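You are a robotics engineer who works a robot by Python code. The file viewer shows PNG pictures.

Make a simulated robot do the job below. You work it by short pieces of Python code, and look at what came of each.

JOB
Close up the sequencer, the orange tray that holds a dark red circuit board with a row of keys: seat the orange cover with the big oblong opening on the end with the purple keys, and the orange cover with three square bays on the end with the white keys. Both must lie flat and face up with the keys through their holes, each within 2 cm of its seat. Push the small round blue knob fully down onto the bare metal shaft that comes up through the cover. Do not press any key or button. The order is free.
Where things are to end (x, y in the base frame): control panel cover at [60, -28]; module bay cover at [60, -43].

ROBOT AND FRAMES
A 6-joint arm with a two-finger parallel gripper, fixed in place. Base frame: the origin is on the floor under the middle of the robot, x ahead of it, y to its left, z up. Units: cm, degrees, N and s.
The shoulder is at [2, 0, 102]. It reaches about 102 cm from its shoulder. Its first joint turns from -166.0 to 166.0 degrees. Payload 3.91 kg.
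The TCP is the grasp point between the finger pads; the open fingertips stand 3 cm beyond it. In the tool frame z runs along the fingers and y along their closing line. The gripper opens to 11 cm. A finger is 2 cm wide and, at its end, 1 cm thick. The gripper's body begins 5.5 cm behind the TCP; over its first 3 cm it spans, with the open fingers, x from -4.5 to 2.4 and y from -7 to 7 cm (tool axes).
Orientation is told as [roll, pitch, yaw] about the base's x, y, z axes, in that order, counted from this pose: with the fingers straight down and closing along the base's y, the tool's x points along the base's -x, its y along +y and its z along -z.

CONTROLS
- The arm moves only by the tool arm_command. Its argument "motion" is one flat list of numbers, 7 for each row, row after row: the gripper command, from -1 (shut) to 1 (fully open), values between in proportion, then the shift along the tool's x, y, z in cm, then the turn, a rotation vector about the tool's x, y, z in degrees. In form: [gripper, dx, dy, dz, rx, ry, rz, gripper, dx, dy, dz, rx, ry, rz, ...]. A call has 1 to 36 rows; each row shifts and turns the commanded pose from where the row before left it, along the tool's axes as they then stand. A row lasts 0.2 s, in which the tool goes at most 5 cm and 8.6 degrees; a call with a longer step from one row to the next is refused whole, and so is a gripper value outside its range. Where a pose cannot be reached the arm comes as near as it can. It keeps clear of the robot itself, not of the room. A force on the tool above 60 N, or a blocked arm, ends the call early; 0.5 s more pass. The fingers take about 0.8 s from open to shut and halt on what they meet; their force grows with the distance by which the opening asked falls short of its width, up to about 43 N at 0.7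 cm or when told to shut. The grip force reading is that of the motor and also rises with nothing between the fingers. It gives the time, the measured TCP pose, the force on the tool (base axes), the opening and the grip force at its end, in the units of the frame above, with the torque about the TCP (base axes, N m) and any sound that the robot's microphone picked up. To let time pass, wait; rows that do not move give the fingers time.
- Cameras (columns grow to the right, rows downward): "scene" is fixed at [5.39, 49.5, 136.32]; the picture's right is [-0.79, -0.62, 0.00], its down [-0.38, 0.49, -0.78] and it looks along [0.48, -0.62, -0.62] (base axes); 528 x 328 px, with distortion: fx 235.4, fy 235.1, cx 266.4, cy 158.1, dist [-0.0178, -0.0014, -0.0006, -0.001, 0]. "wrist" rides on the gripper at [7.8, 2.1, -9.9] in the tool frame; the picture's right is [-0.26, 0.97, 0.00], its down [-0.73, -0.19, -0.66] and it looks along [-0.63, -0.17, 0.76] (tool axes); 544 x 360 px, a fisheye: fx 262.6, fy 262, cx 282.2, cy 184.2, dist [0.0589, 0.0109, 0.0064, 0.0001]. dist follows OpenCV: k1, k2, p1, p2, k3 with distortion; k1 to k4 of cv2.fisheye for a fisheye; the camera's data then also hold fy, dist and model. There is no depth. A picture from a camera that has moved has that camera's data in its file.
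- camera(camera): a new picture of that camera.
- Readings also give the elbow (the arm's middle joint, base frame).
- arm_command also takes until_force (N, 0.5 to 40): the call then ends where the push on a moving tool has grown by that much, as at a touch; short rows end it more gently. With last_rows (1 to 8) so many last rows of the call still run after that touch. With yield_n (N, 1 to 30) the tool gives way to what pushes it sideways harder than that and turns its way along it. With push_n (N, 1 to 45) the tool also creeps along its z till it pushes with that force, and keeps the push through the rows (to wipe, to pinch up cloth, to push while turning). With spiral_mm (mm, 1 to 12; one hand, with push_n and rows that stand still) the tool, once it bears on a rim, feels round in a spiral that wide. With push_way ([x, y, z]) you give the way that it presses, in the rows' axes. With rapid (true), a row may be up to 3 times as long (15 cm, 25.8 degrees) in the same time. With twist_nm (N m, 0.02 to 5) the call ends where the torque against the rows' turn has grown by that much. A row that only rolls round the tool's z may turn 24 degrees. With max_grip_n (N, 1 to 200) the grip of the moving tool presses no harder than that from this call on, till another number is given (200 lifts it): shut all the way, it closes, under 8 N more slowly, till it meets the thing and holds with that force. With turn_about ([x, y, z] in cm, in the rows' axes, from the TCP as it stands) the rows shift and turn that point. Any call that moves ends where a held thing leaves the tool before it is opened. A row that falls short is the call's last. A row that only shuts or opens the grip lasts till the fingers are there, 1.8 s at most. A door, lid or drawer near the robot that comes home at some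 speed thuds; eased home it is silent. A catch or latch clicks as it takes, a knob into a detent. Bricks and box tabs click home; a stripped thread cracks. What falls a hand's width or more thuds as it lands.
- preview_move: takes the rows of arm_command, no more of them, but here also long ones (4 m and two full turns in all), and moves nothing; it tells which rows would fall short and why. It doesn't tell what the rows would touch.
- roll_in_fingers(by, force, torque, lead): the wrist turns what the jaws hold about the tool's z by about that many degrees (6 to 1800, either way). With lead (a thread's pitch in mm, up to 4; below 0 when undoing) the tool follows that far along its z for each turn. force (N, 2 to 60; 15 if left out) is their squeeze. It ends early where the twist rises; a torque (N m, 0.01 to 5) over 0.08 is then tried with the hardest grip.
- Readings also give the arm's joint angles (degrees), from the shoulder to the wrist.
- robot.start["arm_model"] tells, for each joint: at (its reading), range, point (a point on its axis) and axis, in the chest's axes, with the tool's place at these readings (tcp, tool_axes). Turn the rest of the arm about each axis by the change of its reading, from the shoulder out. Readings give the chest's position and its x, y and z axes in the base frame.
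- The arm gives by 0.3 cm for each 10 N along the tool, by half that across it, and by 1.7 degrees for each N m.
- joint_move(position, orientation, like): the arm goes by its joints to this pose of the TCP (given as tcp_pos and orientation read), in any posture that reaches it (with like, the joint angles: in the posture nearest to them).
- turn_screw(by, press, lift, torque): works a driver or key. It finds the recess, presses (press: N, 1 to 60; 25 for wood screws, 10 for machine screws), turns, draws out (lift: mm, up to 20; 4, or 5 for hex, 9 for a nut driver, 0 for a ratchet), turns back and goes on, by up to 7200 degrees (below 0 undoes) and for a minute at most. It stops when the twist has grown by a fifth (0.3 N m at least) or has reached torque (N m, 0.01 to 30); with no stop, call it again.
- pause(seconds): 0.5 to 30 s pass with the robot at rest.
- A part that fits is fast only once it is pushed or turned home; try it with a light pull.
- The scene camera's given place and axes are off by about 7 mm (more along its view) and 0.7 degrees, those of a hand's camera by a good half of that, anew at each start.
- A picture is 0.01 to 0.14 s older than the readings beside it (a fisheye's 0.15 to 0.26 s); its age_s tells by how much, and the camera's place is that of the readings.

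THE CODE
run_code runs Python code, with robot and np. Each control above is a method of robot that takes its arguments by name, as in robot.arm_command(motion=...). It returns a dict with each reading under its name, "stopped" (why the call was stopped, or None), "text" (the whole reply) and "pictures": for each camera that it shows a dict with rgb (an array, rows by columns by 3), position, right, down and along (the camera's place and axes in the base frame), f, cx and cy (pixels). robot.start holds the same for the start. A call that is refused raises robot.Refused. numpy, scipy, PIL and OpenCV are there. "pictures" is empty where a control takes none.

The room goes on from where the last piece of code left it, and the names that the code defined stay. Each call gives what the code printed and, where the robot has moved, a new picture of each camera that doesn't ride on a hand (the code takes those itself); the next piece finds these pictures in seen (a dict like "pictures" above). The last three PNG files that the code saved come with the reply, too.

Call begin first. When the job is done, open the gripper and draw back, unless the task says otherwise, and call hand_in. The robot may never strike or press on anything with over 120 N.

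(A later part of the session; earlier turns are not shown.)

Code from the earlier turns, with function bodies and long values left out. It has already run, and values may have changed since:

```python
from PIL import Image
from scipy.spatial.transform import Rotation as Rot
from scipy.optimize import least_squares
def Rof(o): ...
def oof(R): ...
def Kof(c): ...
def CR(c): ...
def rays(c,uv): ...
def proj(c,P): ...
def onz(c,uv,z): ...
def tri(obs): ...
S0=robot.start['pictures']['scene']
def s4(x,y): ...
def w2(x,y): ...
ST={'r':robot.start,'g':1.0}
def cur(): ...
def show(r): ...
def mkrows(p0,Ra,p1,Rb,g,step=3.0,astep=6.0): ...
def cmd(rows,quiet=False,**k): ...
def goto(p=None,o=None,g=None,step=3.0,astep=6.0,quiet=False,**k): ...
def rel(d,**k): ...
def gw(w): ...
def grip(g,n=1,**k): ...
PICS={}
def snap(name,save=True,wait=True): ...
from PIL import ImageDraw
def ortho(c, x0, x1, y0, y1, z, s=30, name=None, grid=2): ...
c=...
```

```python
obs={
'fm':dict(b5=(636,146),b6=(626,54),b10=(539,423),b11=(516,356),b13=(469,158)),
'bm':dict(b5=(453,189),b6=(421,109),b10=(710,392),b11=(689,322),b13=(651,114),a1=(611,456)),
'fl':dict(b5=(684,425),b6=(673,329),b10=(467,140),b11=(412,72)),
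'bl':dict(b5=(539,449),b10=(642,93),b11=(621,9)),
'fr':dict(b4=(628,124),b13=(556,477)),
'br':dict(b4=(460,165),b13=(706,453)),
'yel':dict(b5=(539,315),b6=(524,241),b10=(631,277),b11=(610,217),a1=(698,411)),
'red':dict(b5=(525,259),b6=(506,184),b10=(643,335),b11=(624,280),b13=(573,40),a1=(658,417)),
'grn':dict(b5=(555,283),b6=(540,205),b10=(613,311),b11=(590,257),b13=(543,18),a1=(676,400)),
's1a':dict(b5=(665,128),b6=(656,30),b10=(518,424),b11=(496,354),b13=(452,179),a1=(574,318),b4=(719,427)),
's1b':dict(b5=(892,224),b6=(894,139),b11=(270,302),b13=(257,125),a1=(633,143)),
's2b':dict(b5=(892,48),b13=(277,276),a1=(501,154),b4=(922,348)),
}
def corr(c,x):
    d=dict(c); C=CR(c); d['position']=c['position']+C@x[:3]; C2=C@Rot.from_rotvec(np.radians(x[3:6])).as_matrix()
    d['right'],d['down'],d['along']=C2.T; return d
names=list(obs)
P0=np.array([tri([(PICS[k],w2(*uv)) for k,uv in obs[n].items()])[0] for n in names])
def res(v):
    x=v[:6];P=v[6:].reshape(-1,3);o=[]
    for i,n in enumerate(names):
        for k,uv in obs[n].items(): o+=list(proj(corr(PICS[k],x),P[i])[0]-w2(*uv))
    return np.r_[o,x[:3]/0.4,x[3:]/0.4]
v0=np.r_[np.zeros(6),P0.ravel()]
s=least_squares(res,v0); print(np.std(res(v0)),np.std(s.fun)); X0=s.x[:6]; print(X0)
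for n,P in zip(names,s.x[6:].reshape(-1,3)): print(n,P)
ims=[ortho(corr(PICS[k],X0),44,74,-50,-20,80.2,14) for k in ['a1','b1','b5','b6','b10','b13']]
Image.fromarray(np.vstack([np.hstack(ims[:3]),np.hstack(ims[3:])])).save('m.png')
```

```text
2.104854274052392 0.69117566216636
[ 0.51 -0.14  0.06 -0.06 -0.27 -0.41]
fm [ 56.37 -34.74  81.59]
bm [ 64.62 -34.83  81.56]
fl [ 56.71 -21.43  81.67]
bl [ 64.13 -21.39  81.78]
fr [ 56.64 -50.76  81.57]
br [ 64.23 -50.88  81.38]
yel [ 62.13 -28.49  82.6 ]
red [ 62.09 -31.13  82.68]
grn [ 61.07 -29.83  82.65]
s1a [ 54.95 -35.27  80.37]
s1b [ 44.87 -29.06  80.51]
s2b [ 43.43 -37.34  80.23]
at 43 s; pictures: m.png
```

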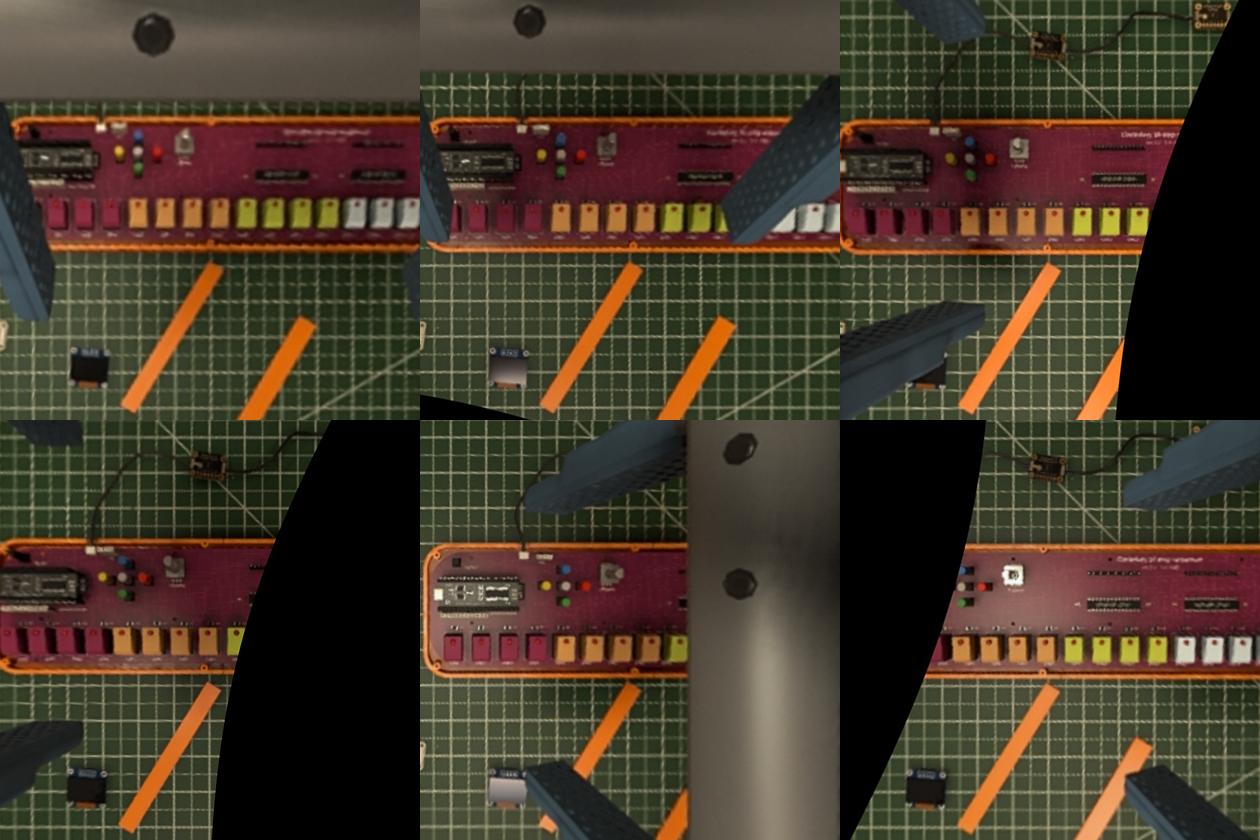

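```python
from scipy import ndimage as ndi
def ridge(c):
    rgb=c['rgb'].astype(float); g=rgb.mean(2); s=1.0
    gx=ndi.gaussian_filter(g,s,order=(0,1));gy=ndi.gaussian_filter(g,s,order=(1,0))
    xx=ndi.gaussian_filter(g,s,order=(0,2));yy=ndi.gaussian_filter(g,s,order=(2,0));xy=ndi.gaussian_filter(g,s,order=(1,1))
    tr=(xx+yy)/2;df=np.sqrt(((xx-yy)/2)**2+xy**2);l1=tr-df;l2=tr+df
    th=0.5*np.arctan2(2*xy,xx-yy)+np.pi/2;nx=np.cos(th);ny=np.sin(th)
    t=-(gx*nx+gy*ny)/np.minimum(l1,-1e-6)
    b=ndi.gaussian_filter(rgb,(1.5,1.5,0)); gm=(b[...,1]>b[...,0]*1.03)&(b[...,1]>b[...,2]*1.15)&(b[...,1]<170)
    gm=ndi.binary_erosion(ndi.binary_closing(gm,iterations=2),iterations=3)
    m=gm&(l1<-2.5)&(np.abs(l2)<0.35*np.abs(l1))&(np.abs(t)<0.55)
    v,u=np.nonzero(m); return np.c_[u+t[m]*nx[m],v+t[m]*ny[m]],np.c_[nx[m],ny[m]]
def prep(c,cc,nmax=900):
    uv,n=ridge(c); P=onz(cc,uv,80.25); Q=onz(cc,uv+np.c_[-n[:,1],n[:,0]]*0.5,80.25); d=Q-P; d/=np.linalg.norm(d,axis=1)[:,None]
    ax=np.where(np.abs(d[:,1])>0.97,0,np.where(np.abs(d[:,0])>0.97,1,-1))
    dist=np.linalg.norm(P-cc['position'],axis=1)
    k=(ax>=0)&(dist<42)&(P[:,0]>41)&(P[:,0]<82)&(P[:,1]<-7)&(P[:,1]>-63)
    i=np.nonzero(k)[0]; i=np.random.RandomState(0).permutation(i)[:nmax]
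    return rays(c,uv[i])@CR(c),ax[i],P[i]
G={}
for k in ['a1','a2']+['b%d'%i for i in range(1,14)]:
    G[k]=prep(PICS[k],corr(PICS[k],X0)); d,ax,P=G[k]
    z=[np.mean(np.exp(2j*np.pi*P[ax==a,a]/1.27)) for a in (0,1)]
    print(k,len(ax),np.abs(z),np.angle(z)/2/np.pi*1.27)
```

```text
a1 900 [0.95 0.96] [0.39 0.47]
a2 900 [0.99 0.99] [0.3  0.59]
b1 900 [0.98 0.98] [0.42 0.59]
b2 900 [0.91 0.89] [0.27 0.53]
b3 900 [0.9 0.9] [ 0.38 -0.63]
b4 900 [0.98 0.98] [0.32 0.62]
b5 900 [0.97 0.98] [ 0.36 -0.62]
b6 900 [0.91 0.94] [0.38 0.54]
b7 900 [0.94 0.95] [ 0.38 -0.58]
b8 900 [0.97 0.98] [0.3  0.55]
b9 900 [0.85 0.93] [0.39 0.58]
b10 900 [0.87 0.93] [ 0.4 -0.6]
b11 900 [0.85 0.93] [0.21 0.62]
b12 900 [0.94 0.97] [0.38 0.59]
b13 900 [0.87 0.93] [ 0.3  -0.58]
at 43 s; pictures: none, as the robot has not moved
```

```python
def gridres(cc,d,ax,gp):
    # gp: gx,gy,z,ang,spacing
    D=d@CR(cc).T; t=(gp[2]-cc['position'][2])/D[:,2]; P=cc['position']+D*t[:,None]
    a=np.radians(gp[3]); x=P[:,0]-60; y=P[:,1]+35
    u=np.where(ax==0,np.cos(a)*x+np.sin(a)*y-gp[0],-np.sin(a)*x+np.cos(a)*y-gp[1])
    e=(u+gp[4]/2)%gp[4]-gp[4]/2
    return e/t*262
gp0=np.array([(0.34-60)%1.27,(0.59+35)%1.27,80.25,0,1.27])
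ks=list(G)
def res(v):
    x=v[:6];gp=v[6:11];o=[]
    for i,k in enumerate(ks):
        e=v[11+6*i:17+6*i]
        o.append(gridres(corr(corr(PICS[k],x),e),G[k][0],G[k][1],gp)/0.5); 
    return np.concatenate(o)
def pri(v):
    e=v[11:].reshape(-1,6); return np.r_[(e[:,:3]/0.08).ravel(),(e[:,3:]/0.2).ravel()]
def rob(r): return np.sign(r)*np.sqrt(np.log1p(r*r))
v=np.r_[X0,gp0,np.zeros(6*len(ks))]
s=least_squares(lambda v:np.r_[rob(res(v)),pri(v)],v,max_nfev=25)
v=s.x; X1=v[:6]; GP=v[6:11]; print(X1,np.round(GP,4).tolist(),np.median(np.abs(res(v)))*0.5)
E=v[11:].reshape(-1,6); print(E); print(E.std(0))
```

```text
[ 0.5  -0.05 -0.16 -0.09 -0.22 -0.49] [0.0498, 0.0435, 80.4109, 0.1166, 1.2679] 0.07876437121281424
[[ 0.08 -0.04 -0.    0.05 -0.03 -0.02]
 [-0.02 -0.02  0.07 -0.   -0.04  0.04]
 [-0.01 -0.06  0.05  0.11 -0.05 -0.05]
 [-0.02  0.07 -0.01  0.03  0.07  0.11]
 [-0.04  0.01 -0.04  0.07  0.03 -0.13]
 [-0.06  0.02  0.05  0.05  0.01  0.04]
 [-0.02 -0.07  0.03  0.02  0.02  0.03]
 [ 0.05  0.07  0.    0.02  0.05 -0.  ]
 [ 0.05 -0.03 -0.02 -0.01 -0.03 -0.01]
 [ 0.04  0.    0.07 -0.06  0.02  0.04]
 [-0.06 -0.   -0.08  0.04 -0.05  0.05]
 [-0.06  0.05 -0.03 -0.08 -0.07  0.02]
 [ 0.09 -0.04 -0.05 -0.17  0.03  0.02]
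 [-0.03 -0.02  0.01 -0.06  0.02 -0.05]
 [ 0.01  0.06 -0.05  0.    0.03 -0.09]]
[0.05 0.04 0.04 0.07 0.04 0.06]
at 43 s; pictures: none, as the robot has not moved
```

```python
def cal(c): return corr(c,X1)
def reg(c,verbose=False):
    cc=cal(c); d,ax,P=prep(c,cc)
    s=least_squares(lambda e:np.r_[rob(gridres(corr(cc,e),d,ax,GP)/0.5),e[:3]/0.06,e[3:]/0.1],np.zeros(6))
    if verbose: print('reg',len(ax),s.x)
    return corr(cc,s.x)
RG={k:corr(cal(PICS[k]),E[i]) for i,k in enumerate(ks)}
TC_p=np.mean([c['R'].T@(c['position']-c['tcp']) for c in PICS.values()],0)
TC_R=Rot.from_matrix([c['R'].T@CR(c) for c in PICS.values()]).mean().as_matrix()
print(TC_p,TC_R.T)
def toolpose(c):
    R=CR(c)@TC_R.T; R=Rot.from_matrix(R).as_matrix(); return c['position']-R@TC_p,R
for k in ['b4','b5','b6','b7','b10','b11','b12']:
    p,R=toolpose(PICS[k]); print(k,p,oof(R),PICS[k]['tcp'],oof(PICS[k]['R']))
for n in names:
    print(n,*tri([(RG[k],w2(*uv)) for k,uv in obs[n].items()]))
ortho(RG['b10'],54,68,-40,-18,82.6,55,'o1',1);ortho(RG['b5'],54,68,-40,-18,82.6,55,'o2',1);ortho(RG['b4'],54,68,-54,-32,82.6,55,'o3',1);
```

```text
[ 7.8   2.1  -9.87] [[-0.26  0.97 -0.  ]
 [-0.73 -0.19 -0.66]
 [-0.63 -0.17  0.76]]
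b4 [ 60.19 -45.04  93.  ] [ 0.13 19.89 90.14] [ 60.1  -45.11  92.92] [ 0.2 19.9 90.1]
b5 [ 60.03 -29.9   93.1 ] [ 0.   20.07 89.99] [ 59.83 -29.89  93.1 ] [ 0. 20. 90.]
b6 [ 60.27 -30.15  92.92] [-0.43  0.11 89.94] [ 60.21 -30.1   92.95] [-0.5  0.3 90. ]
b7 [ 59.98 -41.96  90.96] [ 0.41 -0.06 90.03] [ 59.91 -42.    91.02] [ 0.3 -0.1 90. ]
b10 [ 59.94 -28.07  91.98] [  0.01  19.79 -90.05] [ 59.8  -28.23  91.98] [  0.   19.7 -90. ]
b11 [ 60.06 -27.83  90.93] [ -0.01  -0.08 -90.09] [ 60.14 -27.92  91.08] [  0.   -0.2 -90.2]
b12 [ 60.2  -42.03  90.84] [ -0.09   0.09 -89.81] [ 60.05 -42.05  90.83] [  0.    0.1 -89.9]
fm [ 56.36 -34.79  81.81] [0.07, 0.03, 0.06, 0.03, 0.04]
bm [ 64.63 -34.83  81.76] [0.04, 0.03, 0.03, 0.06, 0.02, 0.1]
fl [ 56.66 -21.42  81.79] [0.1, 0.1, 0.08, 0.06]
bl [ 64.17 -21.37  81.8 ] [0.03, 0.02, 0.01]
fr [ 56.74 -50.72  82.12] [0.02, 0.02]
br [ 64.26 -50.85  81.84] [0.06, 0.06]
yel [ 62.12 -28.49  82.79] [0.03, 0.06, 0.09, 0.06, 0.04]
red [ 62.08 -31.14  82.84] [0.05, 0.02, 0.04, 0.12, 0.05, 0.12]
grn [ 61.06 -29.83  82.83] [0.05, 0.06, 0.03, 0.07, 0.07, 0.08]
s1a [ 54.96 -35.29  80.63] [0.08, 0.06, 0.04, 0.04, 0.08, 0.06, 0.06]
s1b [ 44.82 -29.1   80.69] [0.07, 0.06, 0.04, 0.06, 0.05]
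s2b [ 43.46 -37.39  80.48] [0.05, 0.11, 0.03, 0.09]
at 43 s; pictures: o1.png, o2.png, o3.png
```

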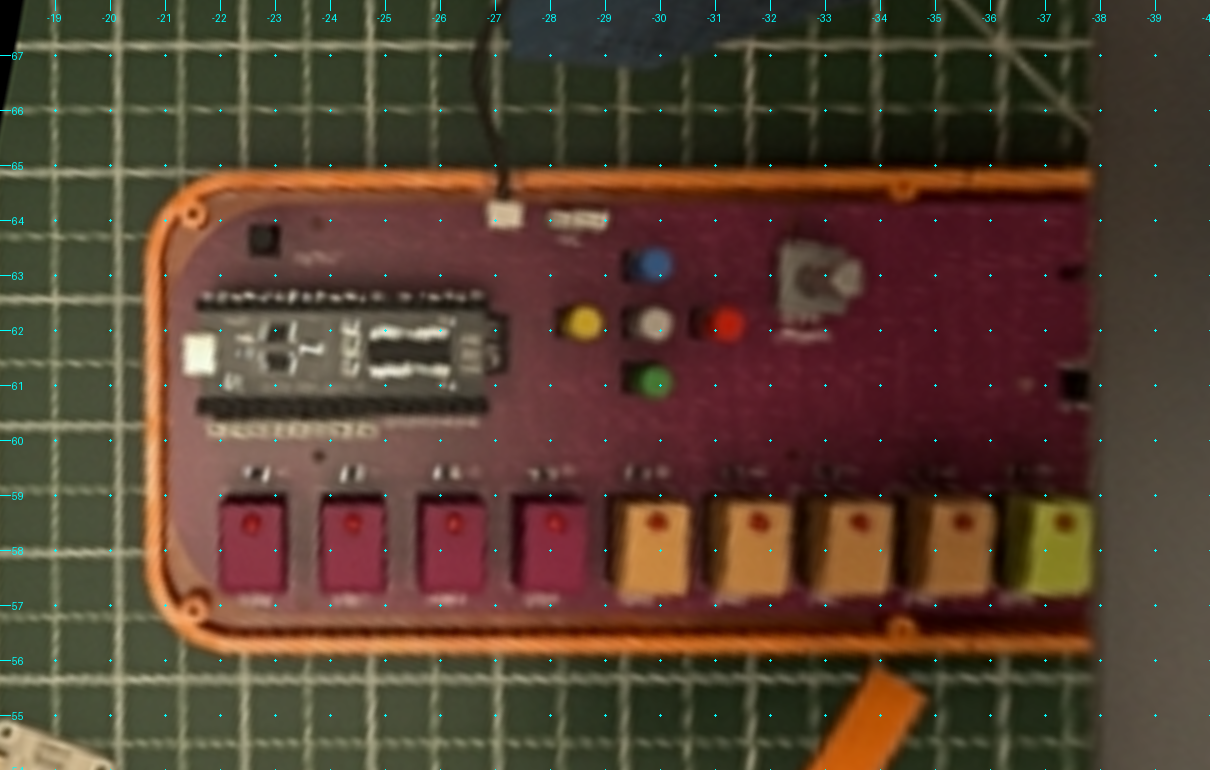

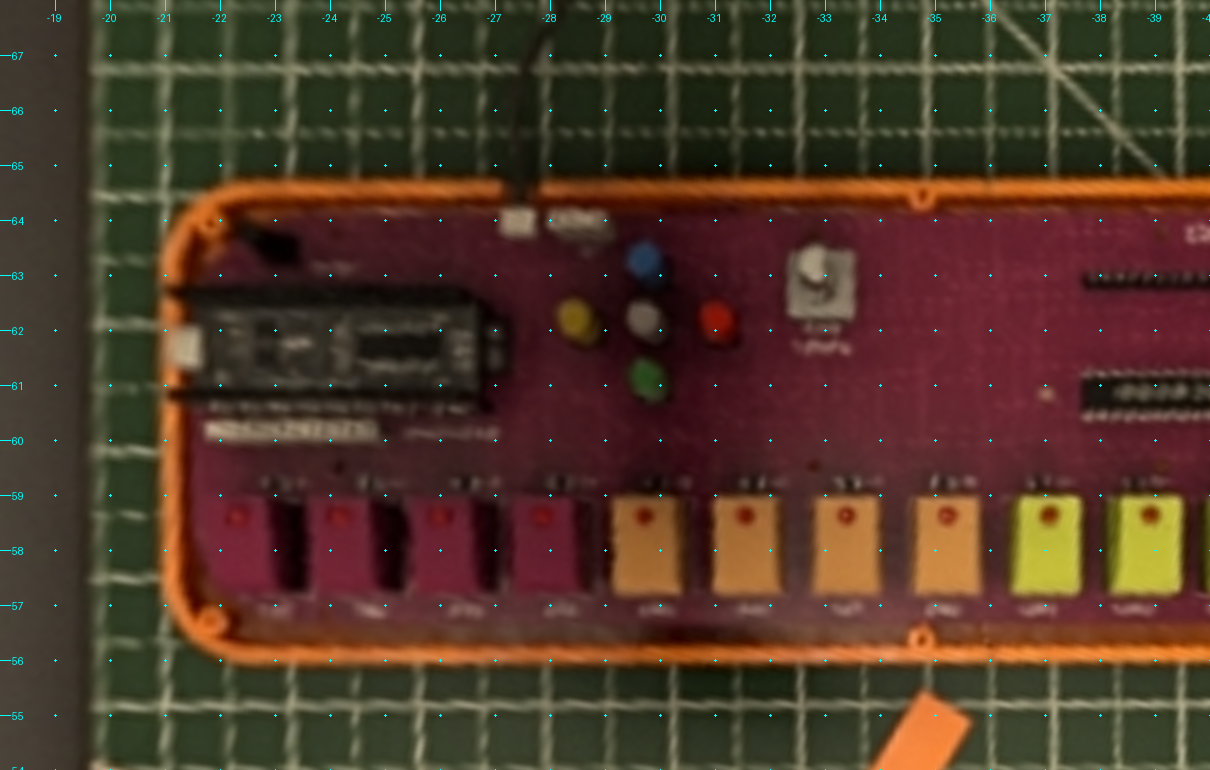

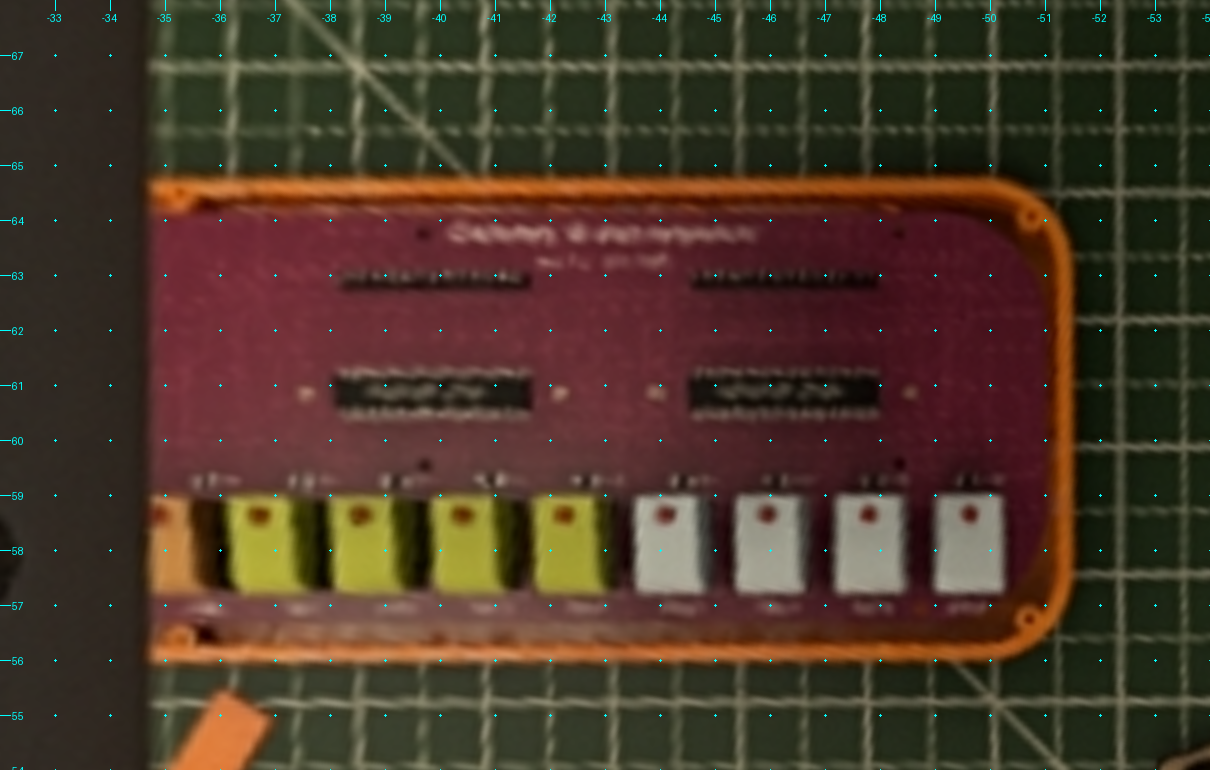

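```python
def visible(c,P,m=6):
    u,v=proj(c,P)[0]
    return m<u<544-m and m<v<360-m and v< 258-(u-130)*(258-213)/(445-130)-m and not (u<200 and v>150) and not (u>368 and v>105)
def blob(c,P,fn,h=0.45,s=40):
    im=ortho(c,P[0]-h,P[0]+h,P[1]-h,P[1]+h,P[2],s).astype(float); f=fn(im); n=f.shape[0]
    X,Y=np.meshgrid(P[0]+h-(np.arange(f.shape[0])+.5)/s,P[1]+h-(np.arange(f.shape[1])+.5)/s,indexing='ij')
    r=np.hypot(X-P[0],Y-P[1]); ok=r<h
    w=np.clip(f-(np.median(f[ok])+f[r<h*0.7].max())/2,0,None)*ok
    Q=np.array([(w*X).sum()/w.sum(),(w*Y).sum()/w.sum(),P[2]]); return proj(c,Q)[0]
LED=[]
for i in range(4,16):
    P=np.array([58.55,-22.58-1.8*i,82.85])
    for it in range(2):
        ob=[(RG[k],blob(RG[k],P,lambda im:-im[...,1],0.36)) for k in RG if k[0]=='b' and visible(RG[k],P)]
        P,e=tri(ob)
    LED.append([i,*P]); print(i,P,len(e),max(e))
LED=np.array(LED); print(np.polyfit(LED[:,0],LED[:,1],1).tolist(),np.polyfit(LED[:,0],LED[:,2],1).tolist())
def sheet(views,P,h=2,s=70,name='m',cols=4):
    ims=[]
    for k,c in views:
        im=Image.fromarray(ortho(c,P[0]-h,P[0]+h,P[1]-h,P[1]+h,P[2],s)); d=ImageDraw.Draw(im); n=im.size[0]
        d.line([n/2-5,n/2,n/2+5,n/2],fill='cyan');d.line([n/2,n/2-5,n/2,n/2+5],fill='cyan');d.text((2,2),k,fill='yellow'); ims.append(np.array(im))
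    while len(ims)%cols: ims.append(ims[0]*0)
    Image.fromarray(np.vstack([np.hstack(ims[i:i+cols]) for i in range(0,len(ims),cols)])).save(name+'.png')
P=np.array([62.9,-32.95,84.0])
sheet([(k,RG[k]) for k in RG if visible(RG[k],P)],P,1.5,100)
```

```text
4 [ 58.62 -29.82  83.12] 9 0.05
5 [ 58.61 -31.62  83.1 ] 9 0.04
6 [ 58.6  -33.42  83.11] 10 0.04
7 [ 58.62 -35.23  83.12] 11 0.04
8 [ 58.62 -37.02  83.12] 12 0.03
9 [ 58.63 -38.82  83.11] 11 0.09
10 [ 58.64 -40.63  83.11] 10 0.05
11 [ 58.63 -42.43  83.13] 8 0.02
12 [ 58.63 -44.23  83.15] 8 0.01
13 [ 58.63 -46.02  83.13] 7 0.02
14 [ 58.63 -47.82  83.16] 7 0.02
15 [ 58.63 -49.62  83.17] 5 0.02
[0.002237819662710539, 58.60223093108842] [-1.8002795979025181, -22.620083712396323]
at 43 s; pictures: m.png
```

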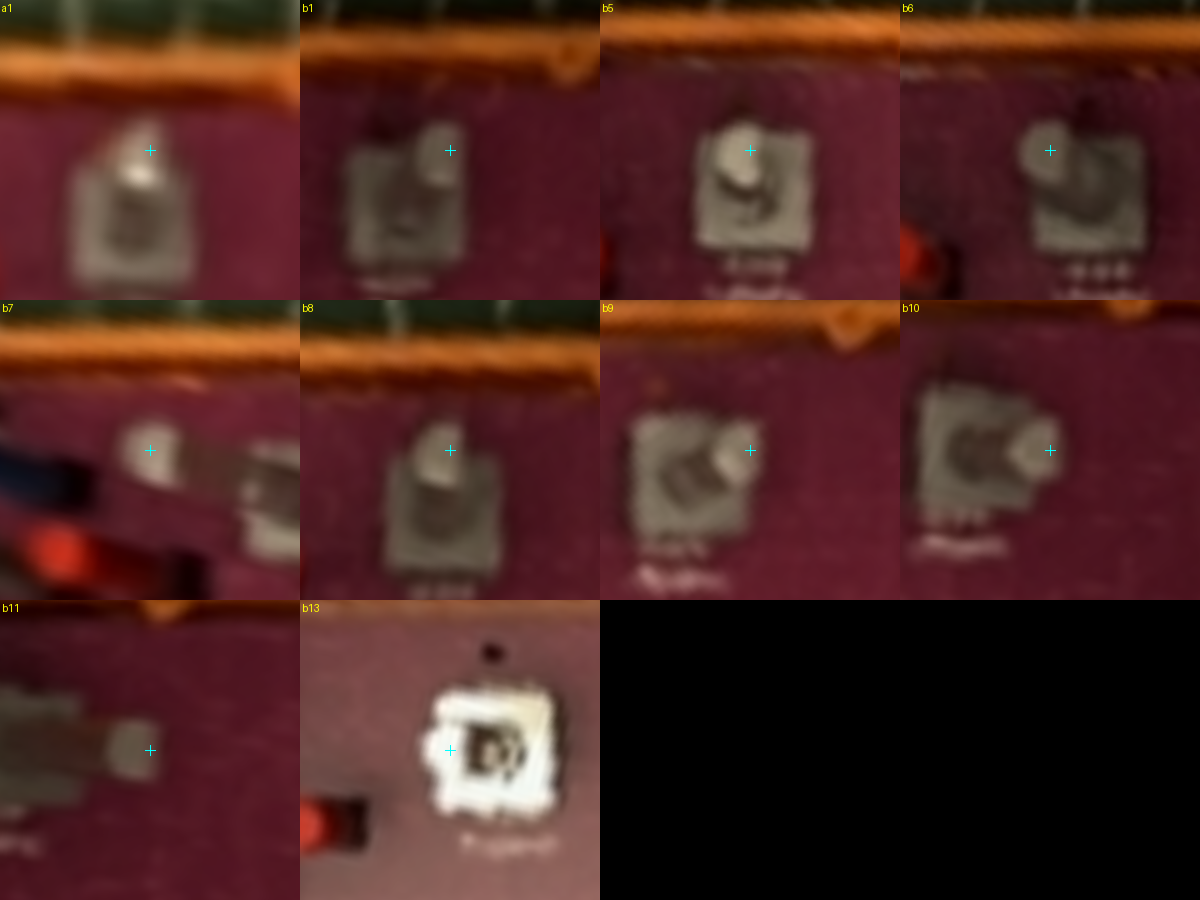

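```python
for n,uv in dict(cab=(255,445),cab2=(0,578),lamp=(372,335),spray=(465,295)).items(): print(n,onz(S0,s4(*uv),80.2))
goto([60,-30,100],[0,0,-90],quiet=True)
goto([66,8,98],[0,0,-90],quiet=True); 
goto([68,8,93],[0,15,-90],quiet=True); snap('c1')
goto([68,16,92],[0,0,-90],quiet=True); snap('c2')
goto([66,8,93],[0,20,0],quiet=True); snap('c3',False)
goto([58,8,90],[0,-10,0],quiet=True); snap('c4')
```

```text
cab [[90.95 20.36 80.2 ]]
cab2 [[90.35 44.05 80.2 ]]
lamp [[100.58   0.06  80.2 ]]
spray [[ 99.95 -13.21  80.2 ]]
at 56 s; pictures: scene, c1.png, c2.png, c4.png
```

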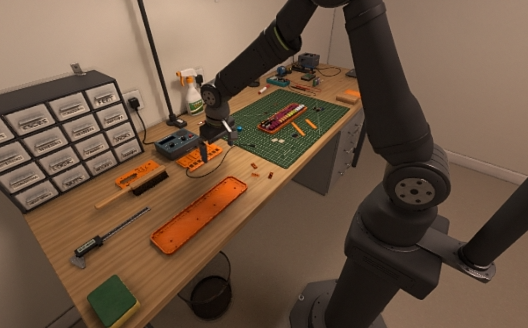

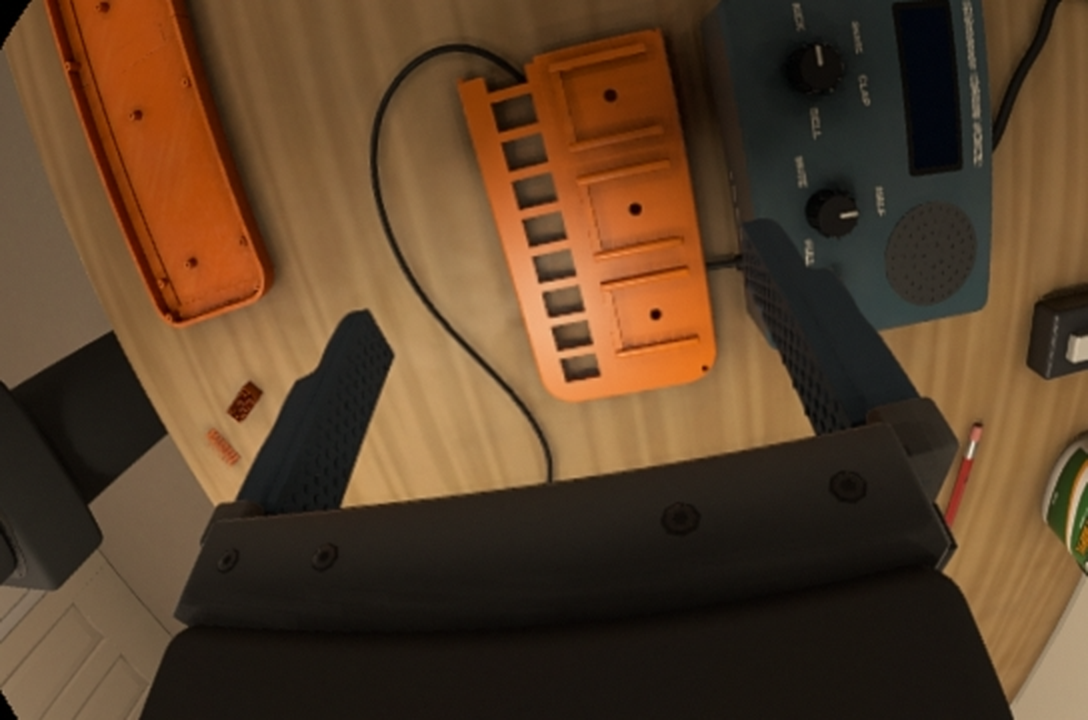

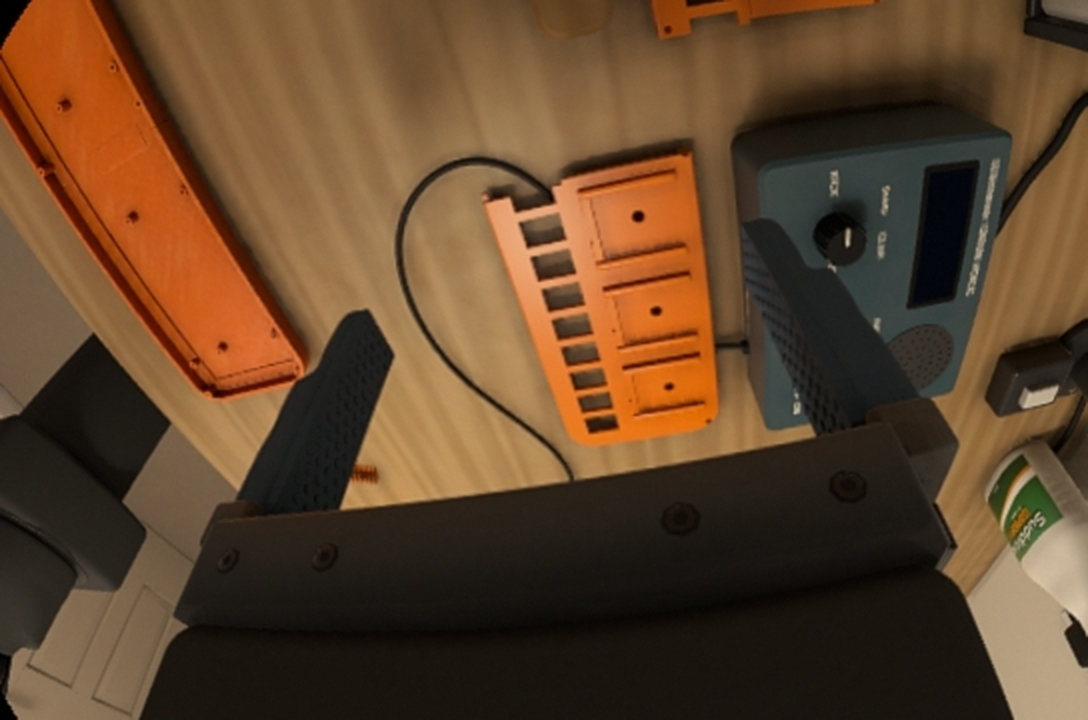

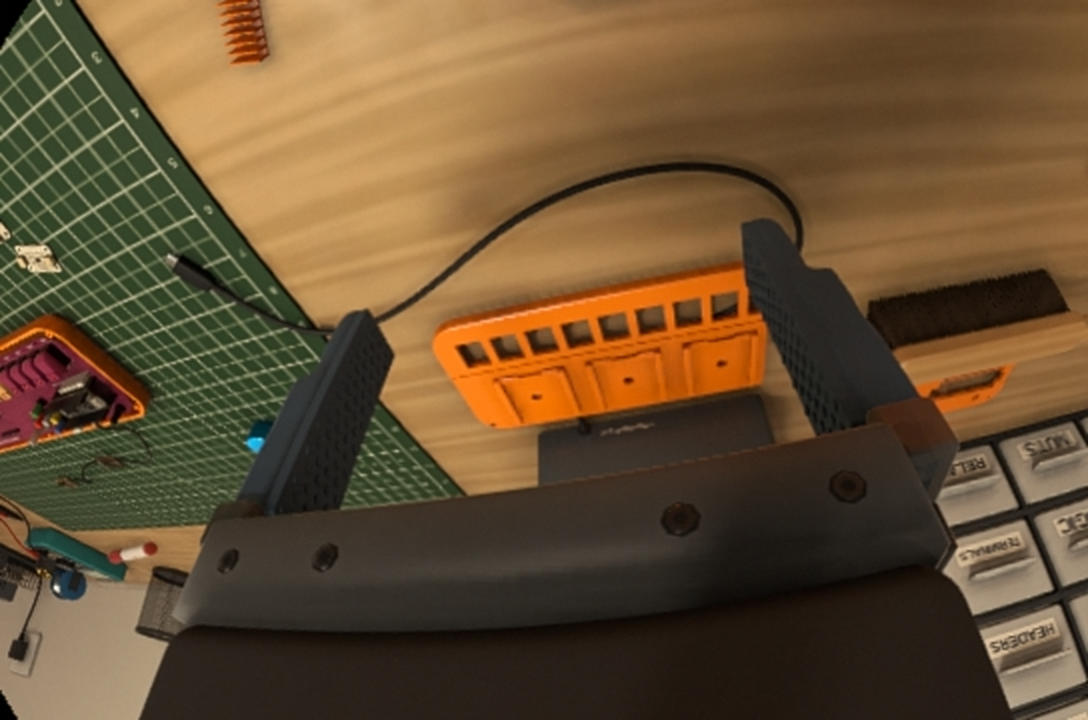

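```python
goto([62,8,95],[0,0,0],quiet=True)
goto([68,8,94],[0,15,90],quiet=True); snap('c5',False)
goto([68,0,92],[0,0,90],quiet=True); snap('c6',False)
goto([72,20,96],[0,0,90],quiet=True)
goto([75,22,93],[0,0,90],quiet=True); snap('d1')
goto([76,28,94],[0,15,90],quiet=True); snap('d2')
goto([72,28,95],[0,10,0],quiet=True); snap('d3',False)
goto([75,28,94],[0,15,-90],quiet=True); snap('d4',False)
goto([75,36,92],[0,0,-90],quiet=True); snap('d5')
print(ST['r']['joint angles'])
```

```text
[-24.0, 80.4, 0.0, 3.0, -11.6, 105.0, -48.3]
at 71 s; pictures: scene, d1.png, d2.png, d5.png
```

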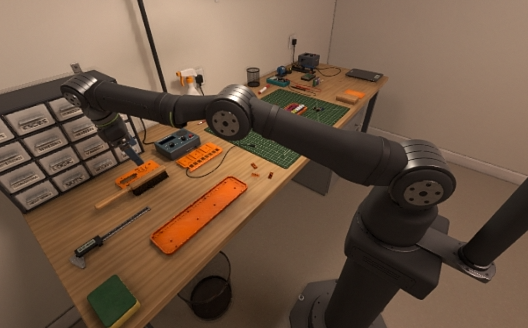

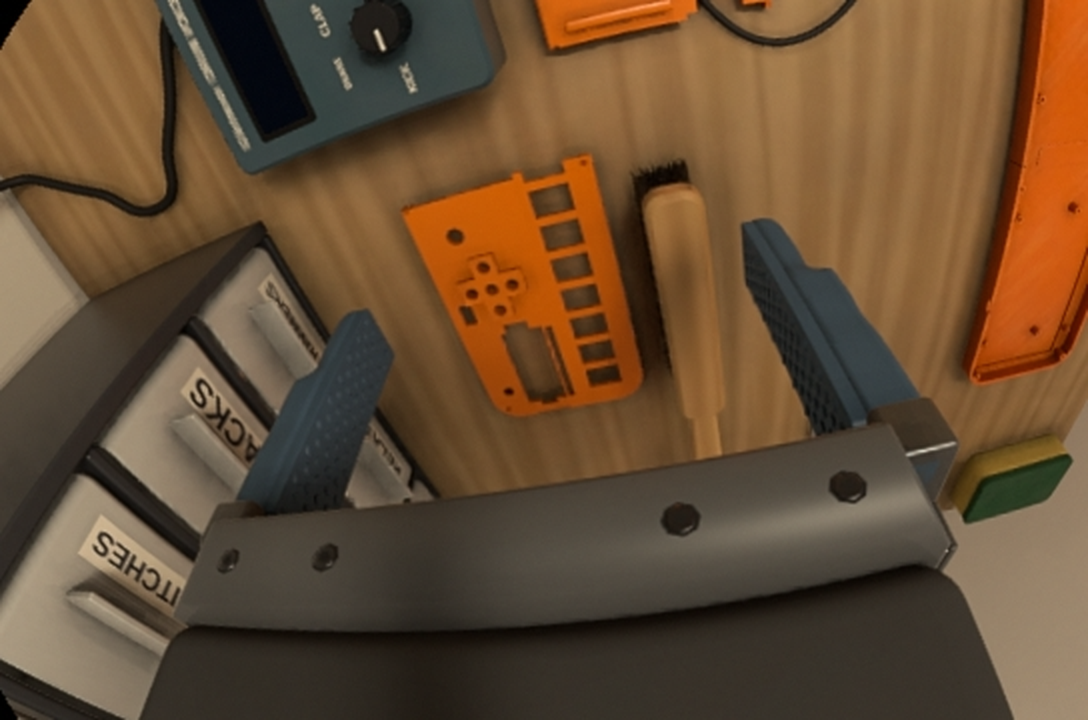

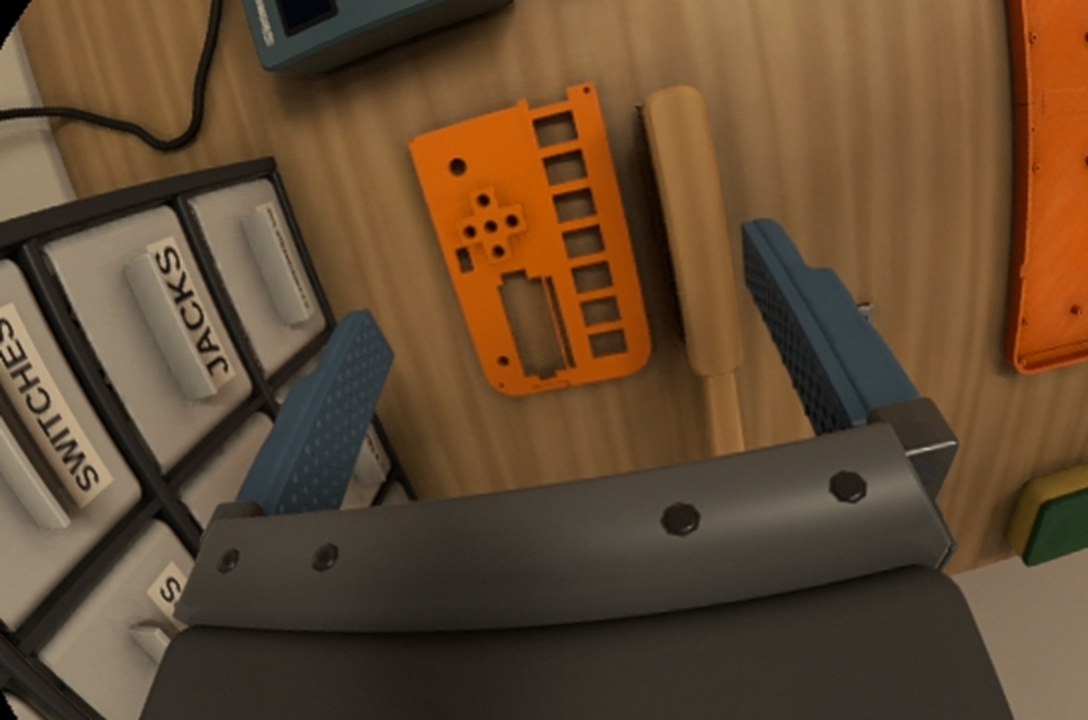

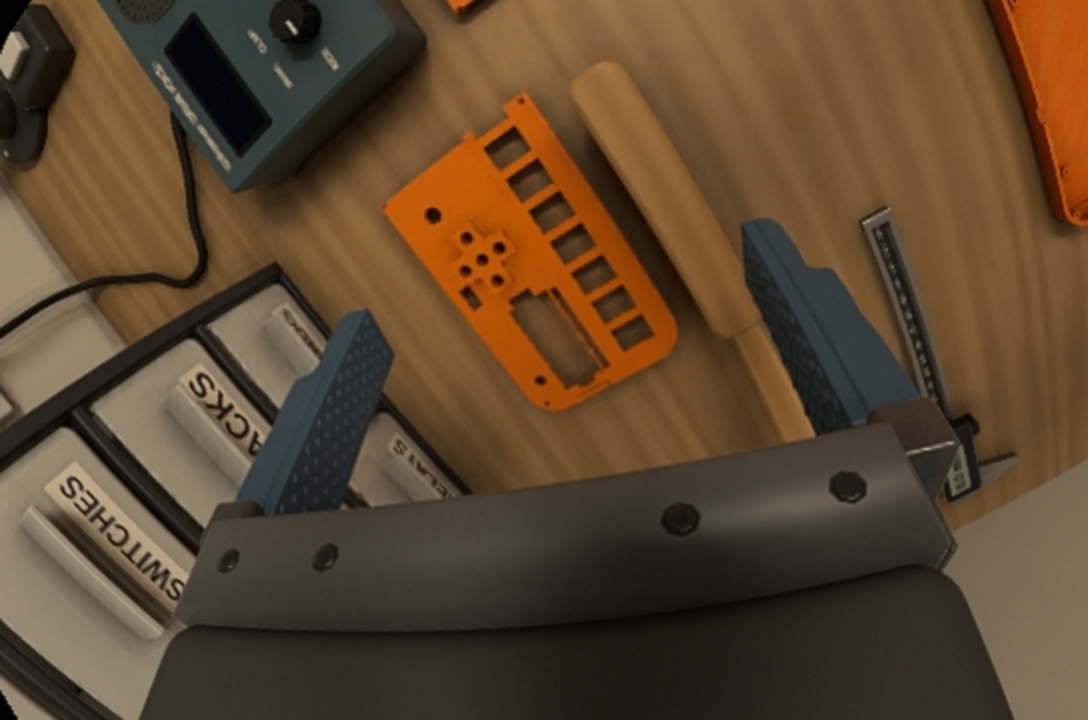

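```python
show(ST['r'])
goto([70,24,96],[0,0,90]); print(ST['r']['joint angles'])
for k in PICS:
    if k[0] in 'cd': RG[k]=cal(PICS[k]); p,R=toolpose(PICS[k]); print(k,p,oof(R))
RG['a3']=cal(PICS['a3']);RG['a4']=cal(PICS['a4'])
def darkblob(views,P,h=0.5):
    for it in range(3):
        ob=[(RG[k],blob(RG[k],P,lambda im:-im[...,0],h)) for k in views if visible(RG[k],P)]
        P,e=tri(ob)
    return P,e
for uv in [((610,96),(638,216)),((635,209),(656,311)),((655,314),(669,386))]:
    P,e=tri([(RG['c1'],w2(*uv[0])),(RG['c2'],w2(*uv[1]))]); print(P,*darkblob(['c1','c2','c3','c4','c5','c6'],P))
for uv in [((455,236),(457,166)),((492,290),(491,226)),((508,391),(503,360)),((583,162),(587,91))]:
    P,e=tri([(RG['d1'],w2(*uv[0])),(RG['d2'],w2(*uv[1]))]); print(P,*darkblob(['d1','d2','d3','d4','d5','a4'],P))
Image.fromarray(np.vstack([ortho(RG[k],63,78,-3,19,81.2,36) for k in ['c1','c5']])).save('m.png')
ortho(RG['c1'],63,78,-3,19,81.2,55,'o1',1);ortho(RG['d2'],68,84,18,38,81.2,55,'o2',1);
```

```text
t 71.5 p [74.89, 28.09, 93.73] o [-1.8, 14.0, 69.9] F [-0.8, -0.4, -0.5] T [0.0, 0.01, 0.03] w 11.02 gf 0.0 stop None
   > mean force: [0.13, 0.41, -0.2]
t 72.9 p [69.87, 24.1, 96.1] o [-0.1, 0.1, 89.7] F [0.2, -1.4, 0.1] T [0.04, 0.0, -0.02] w 11.02 gf 0.1 stop None
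[-19.5, 56.7, 0.0, 44.9, 0.0, 78.2, -70.3]
c1 [68.18  8.03 93.  ] [  0.09  14.89 -89.72]
c2 [68.13 16.14 92.09] [  0.01   0.23 -89.97]
c3 [66.06  8.04 92.87] [-0.11 20.16 -0.24]
c4 [57.92  8.08 89.79] [ -0.2  -10.21   0.25]
c5 [68.34  8.31 93.83] [ 0.02 15.03 89.83]
c6 [67.97 -0.22 92.08] [-0.13 -0.19 89.87]
d1 [75.07 21.86 93.01] [ 0.08 -0.01 89.89]
d2 [75.88 27.98 93.81] [ 0.09 14.7  90.1 ]
d3 [75.29 27.94 94.03] [-0.59 14.55 78.78]
d4 [75.15 28.02 93.83] [-0.76 14.45 75.79]
d5 [74.94 28.04 93.72] [-1.65 14.05 69.8 ]
[71.23 14.1  81.12] [71.19 14.1  80.99] [0.08, 0.07, 0.06, 0.04, 0.06, 0.07]
[71.21  9.08 81.3 ] [71.16  8.98 81.  ] [0.1, 0.09, 0.06, 0.05, 0.06, 0.06]
[71.18  4.01 81.31] [71.13  3.82 81.03] [0.1, 0.07, 0.05, 0.05, 0.06, 0.06]
[80.32 23.23 81.07] [80.35 23.25 80.88] [0.04, 0.06, 0.03, 0.12, 0.05, 0.05]
[79.5  26.35 81.4 ] [79.55 26.41 81.13] [0.06, 0.03, 0.05, 0.15, 0.05, 0.08]
[81.09 33.35 80.97] [81.09 33.47 80.86] [0.05, 0.05, 0.07, 0.12, 0.06, 0.07]
[73.74 21.46 80.73] [73.83 21.23 79.12] [0.28, 0.06, 0.06, 0.18, 0.23, 0.19]
at 73 s; pictures: scene, m.png, o1.png, o2.png
```

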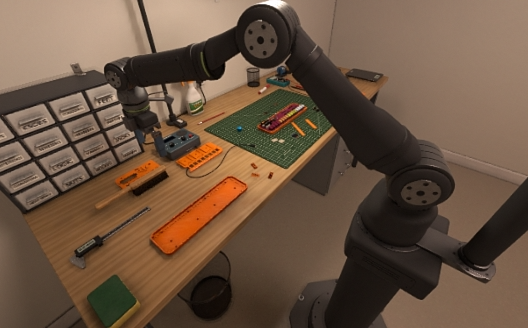

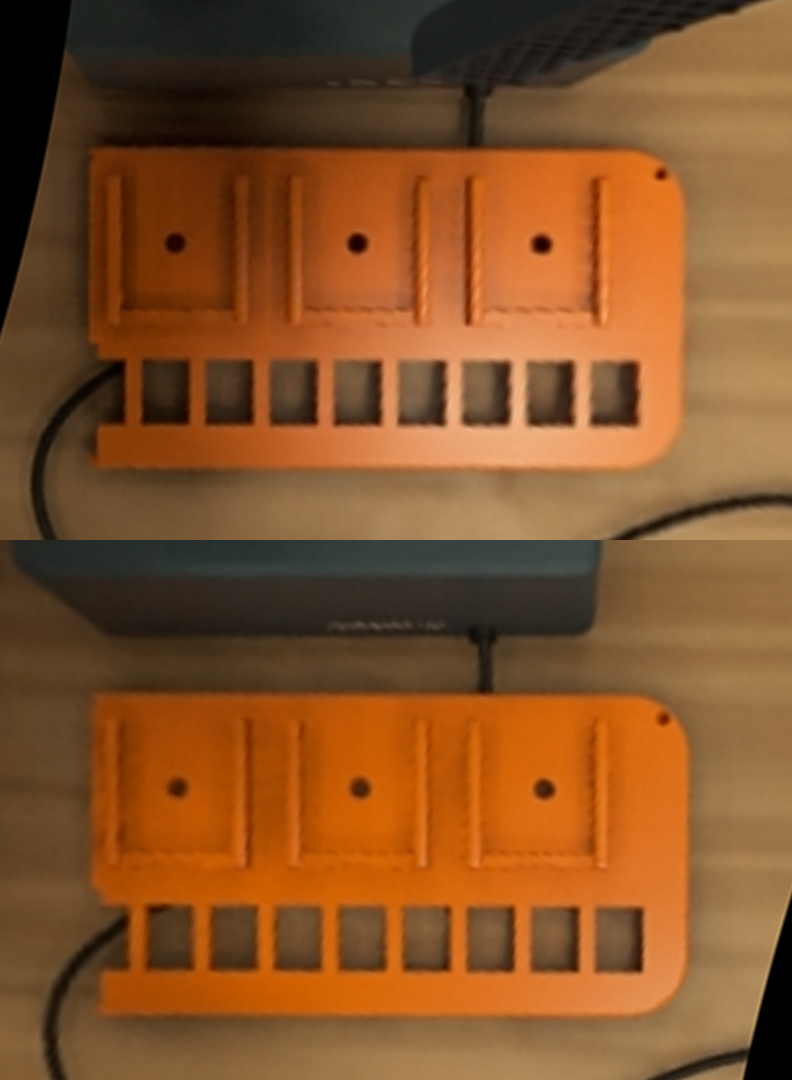

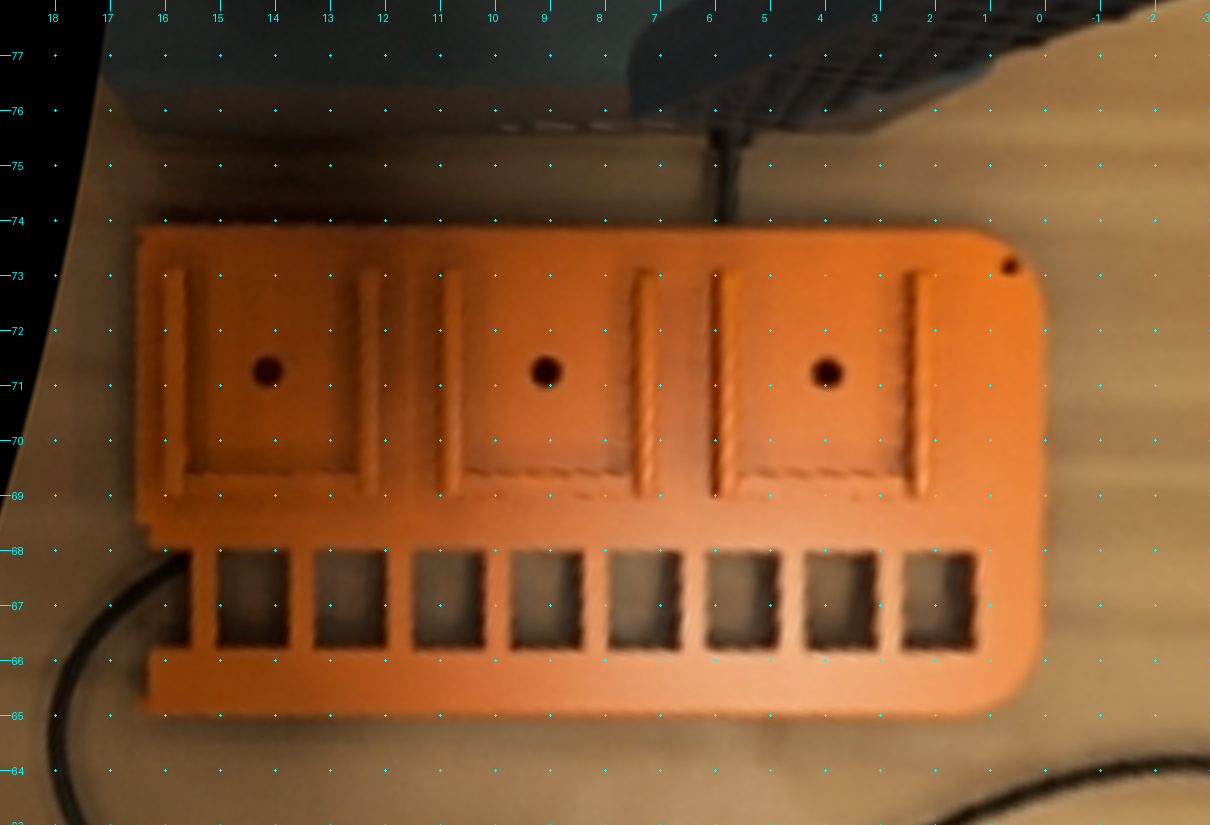

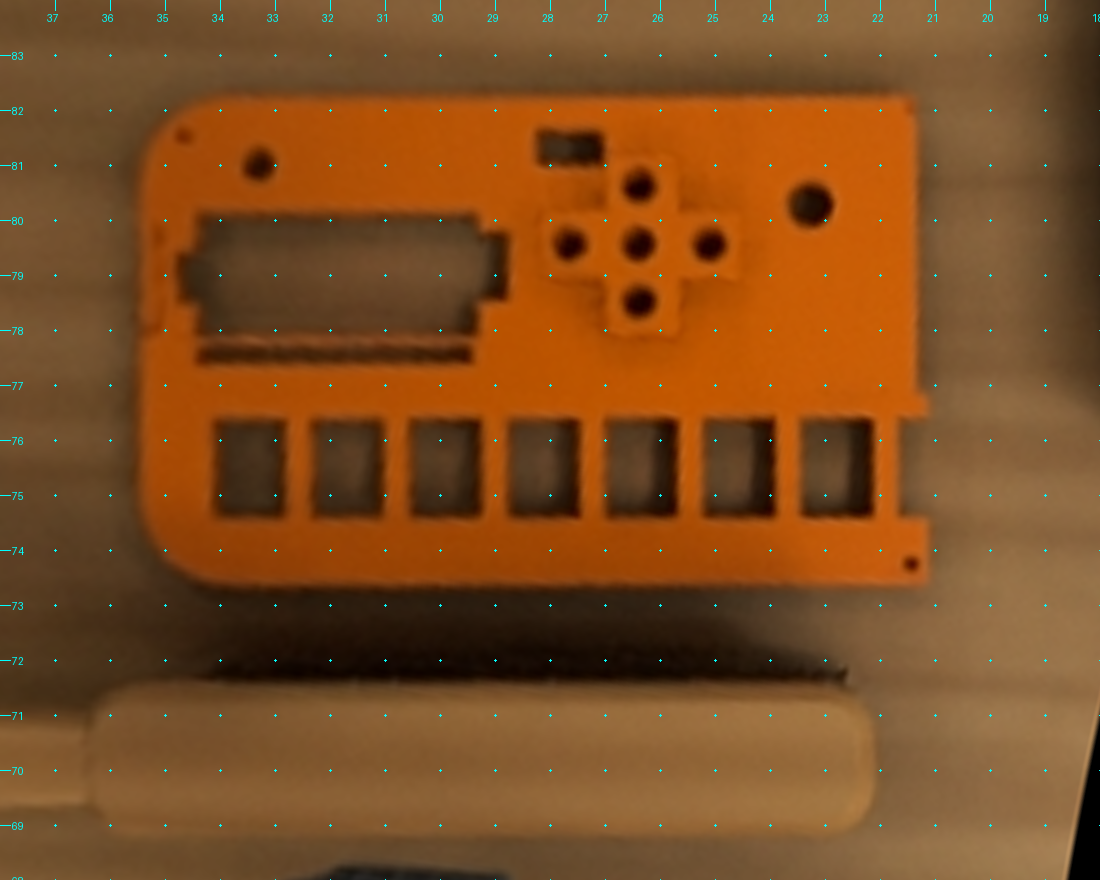

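```python
c=PICS['c1']; cc=cal(c); p,R=toolpose(c)
TCAM=dict(cc); TCAM['position']=R.T@(cc['position']-p); TCAM['right'],TCAM['down'],TCAM['along']=(R.T@CR(cc)).T
def onplane(c,uv,ax,val):
    d=rays(c,uv); return c['position']+d*((val-c['position'][ax])/d[:,ax])[:,None]
for uv in [(743,224),(775,220),(805,267),(833,269),(920,398),(368,310),(347,315),(312,374),(297,380),(238,500)]:
    print(uv,onplane(TCAM,w2(*uv),0,1.0)[0])
print('inner',onplane(TCAM,[w2(743,224),w2(745,280)],1,5.5),onplane(TCAM,[w2(368,310),w2(395,355)],1,-5.5))
def crop(k,box,s=6):
    return Image.fromarray(PICS[k]['rgb']).crop(box).resize(((box[2]-box[0])*s,(box[3]-box[1])*s),Image.LANCZOS)
crop('c2',(330,40,520,230)).save('m.png')
ortho(RG['c6'],62,90,-4,24,80.2,36,'o1',2)
ortho(RG['d1'],62,86,12,40,80.2,40,'o2',2);
```

```text
(743, 224) [1.   5.65 2.68]
(775, 220) [1.   6.52 2.58]
(805, 267) [1.   6.44 0.1 ]
(833, 269) [ 1.    7.02 -0.18]
(920, 398) [ 1.    6.99 -4.37]
(368, 310) [ 1.   -5.42  2.6 ]
(347, 315) [ 1.   -6.21  2.65]
(312, 374) [ 1.   -6.34 -0.06]
(297, 380) [ 1.   -6.82 -0.17]
(238, 500) [ 1.   -6.76 -4.19]
inner [[ 1.33  5.5   2.06]
 [-0.54  5.5   2.28]] [[ 0.93 -5.5   2.73]
 [-0.96 -5.5   2.78]]
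at 73 s; pictures: m.png, o1.png, o2.png
```

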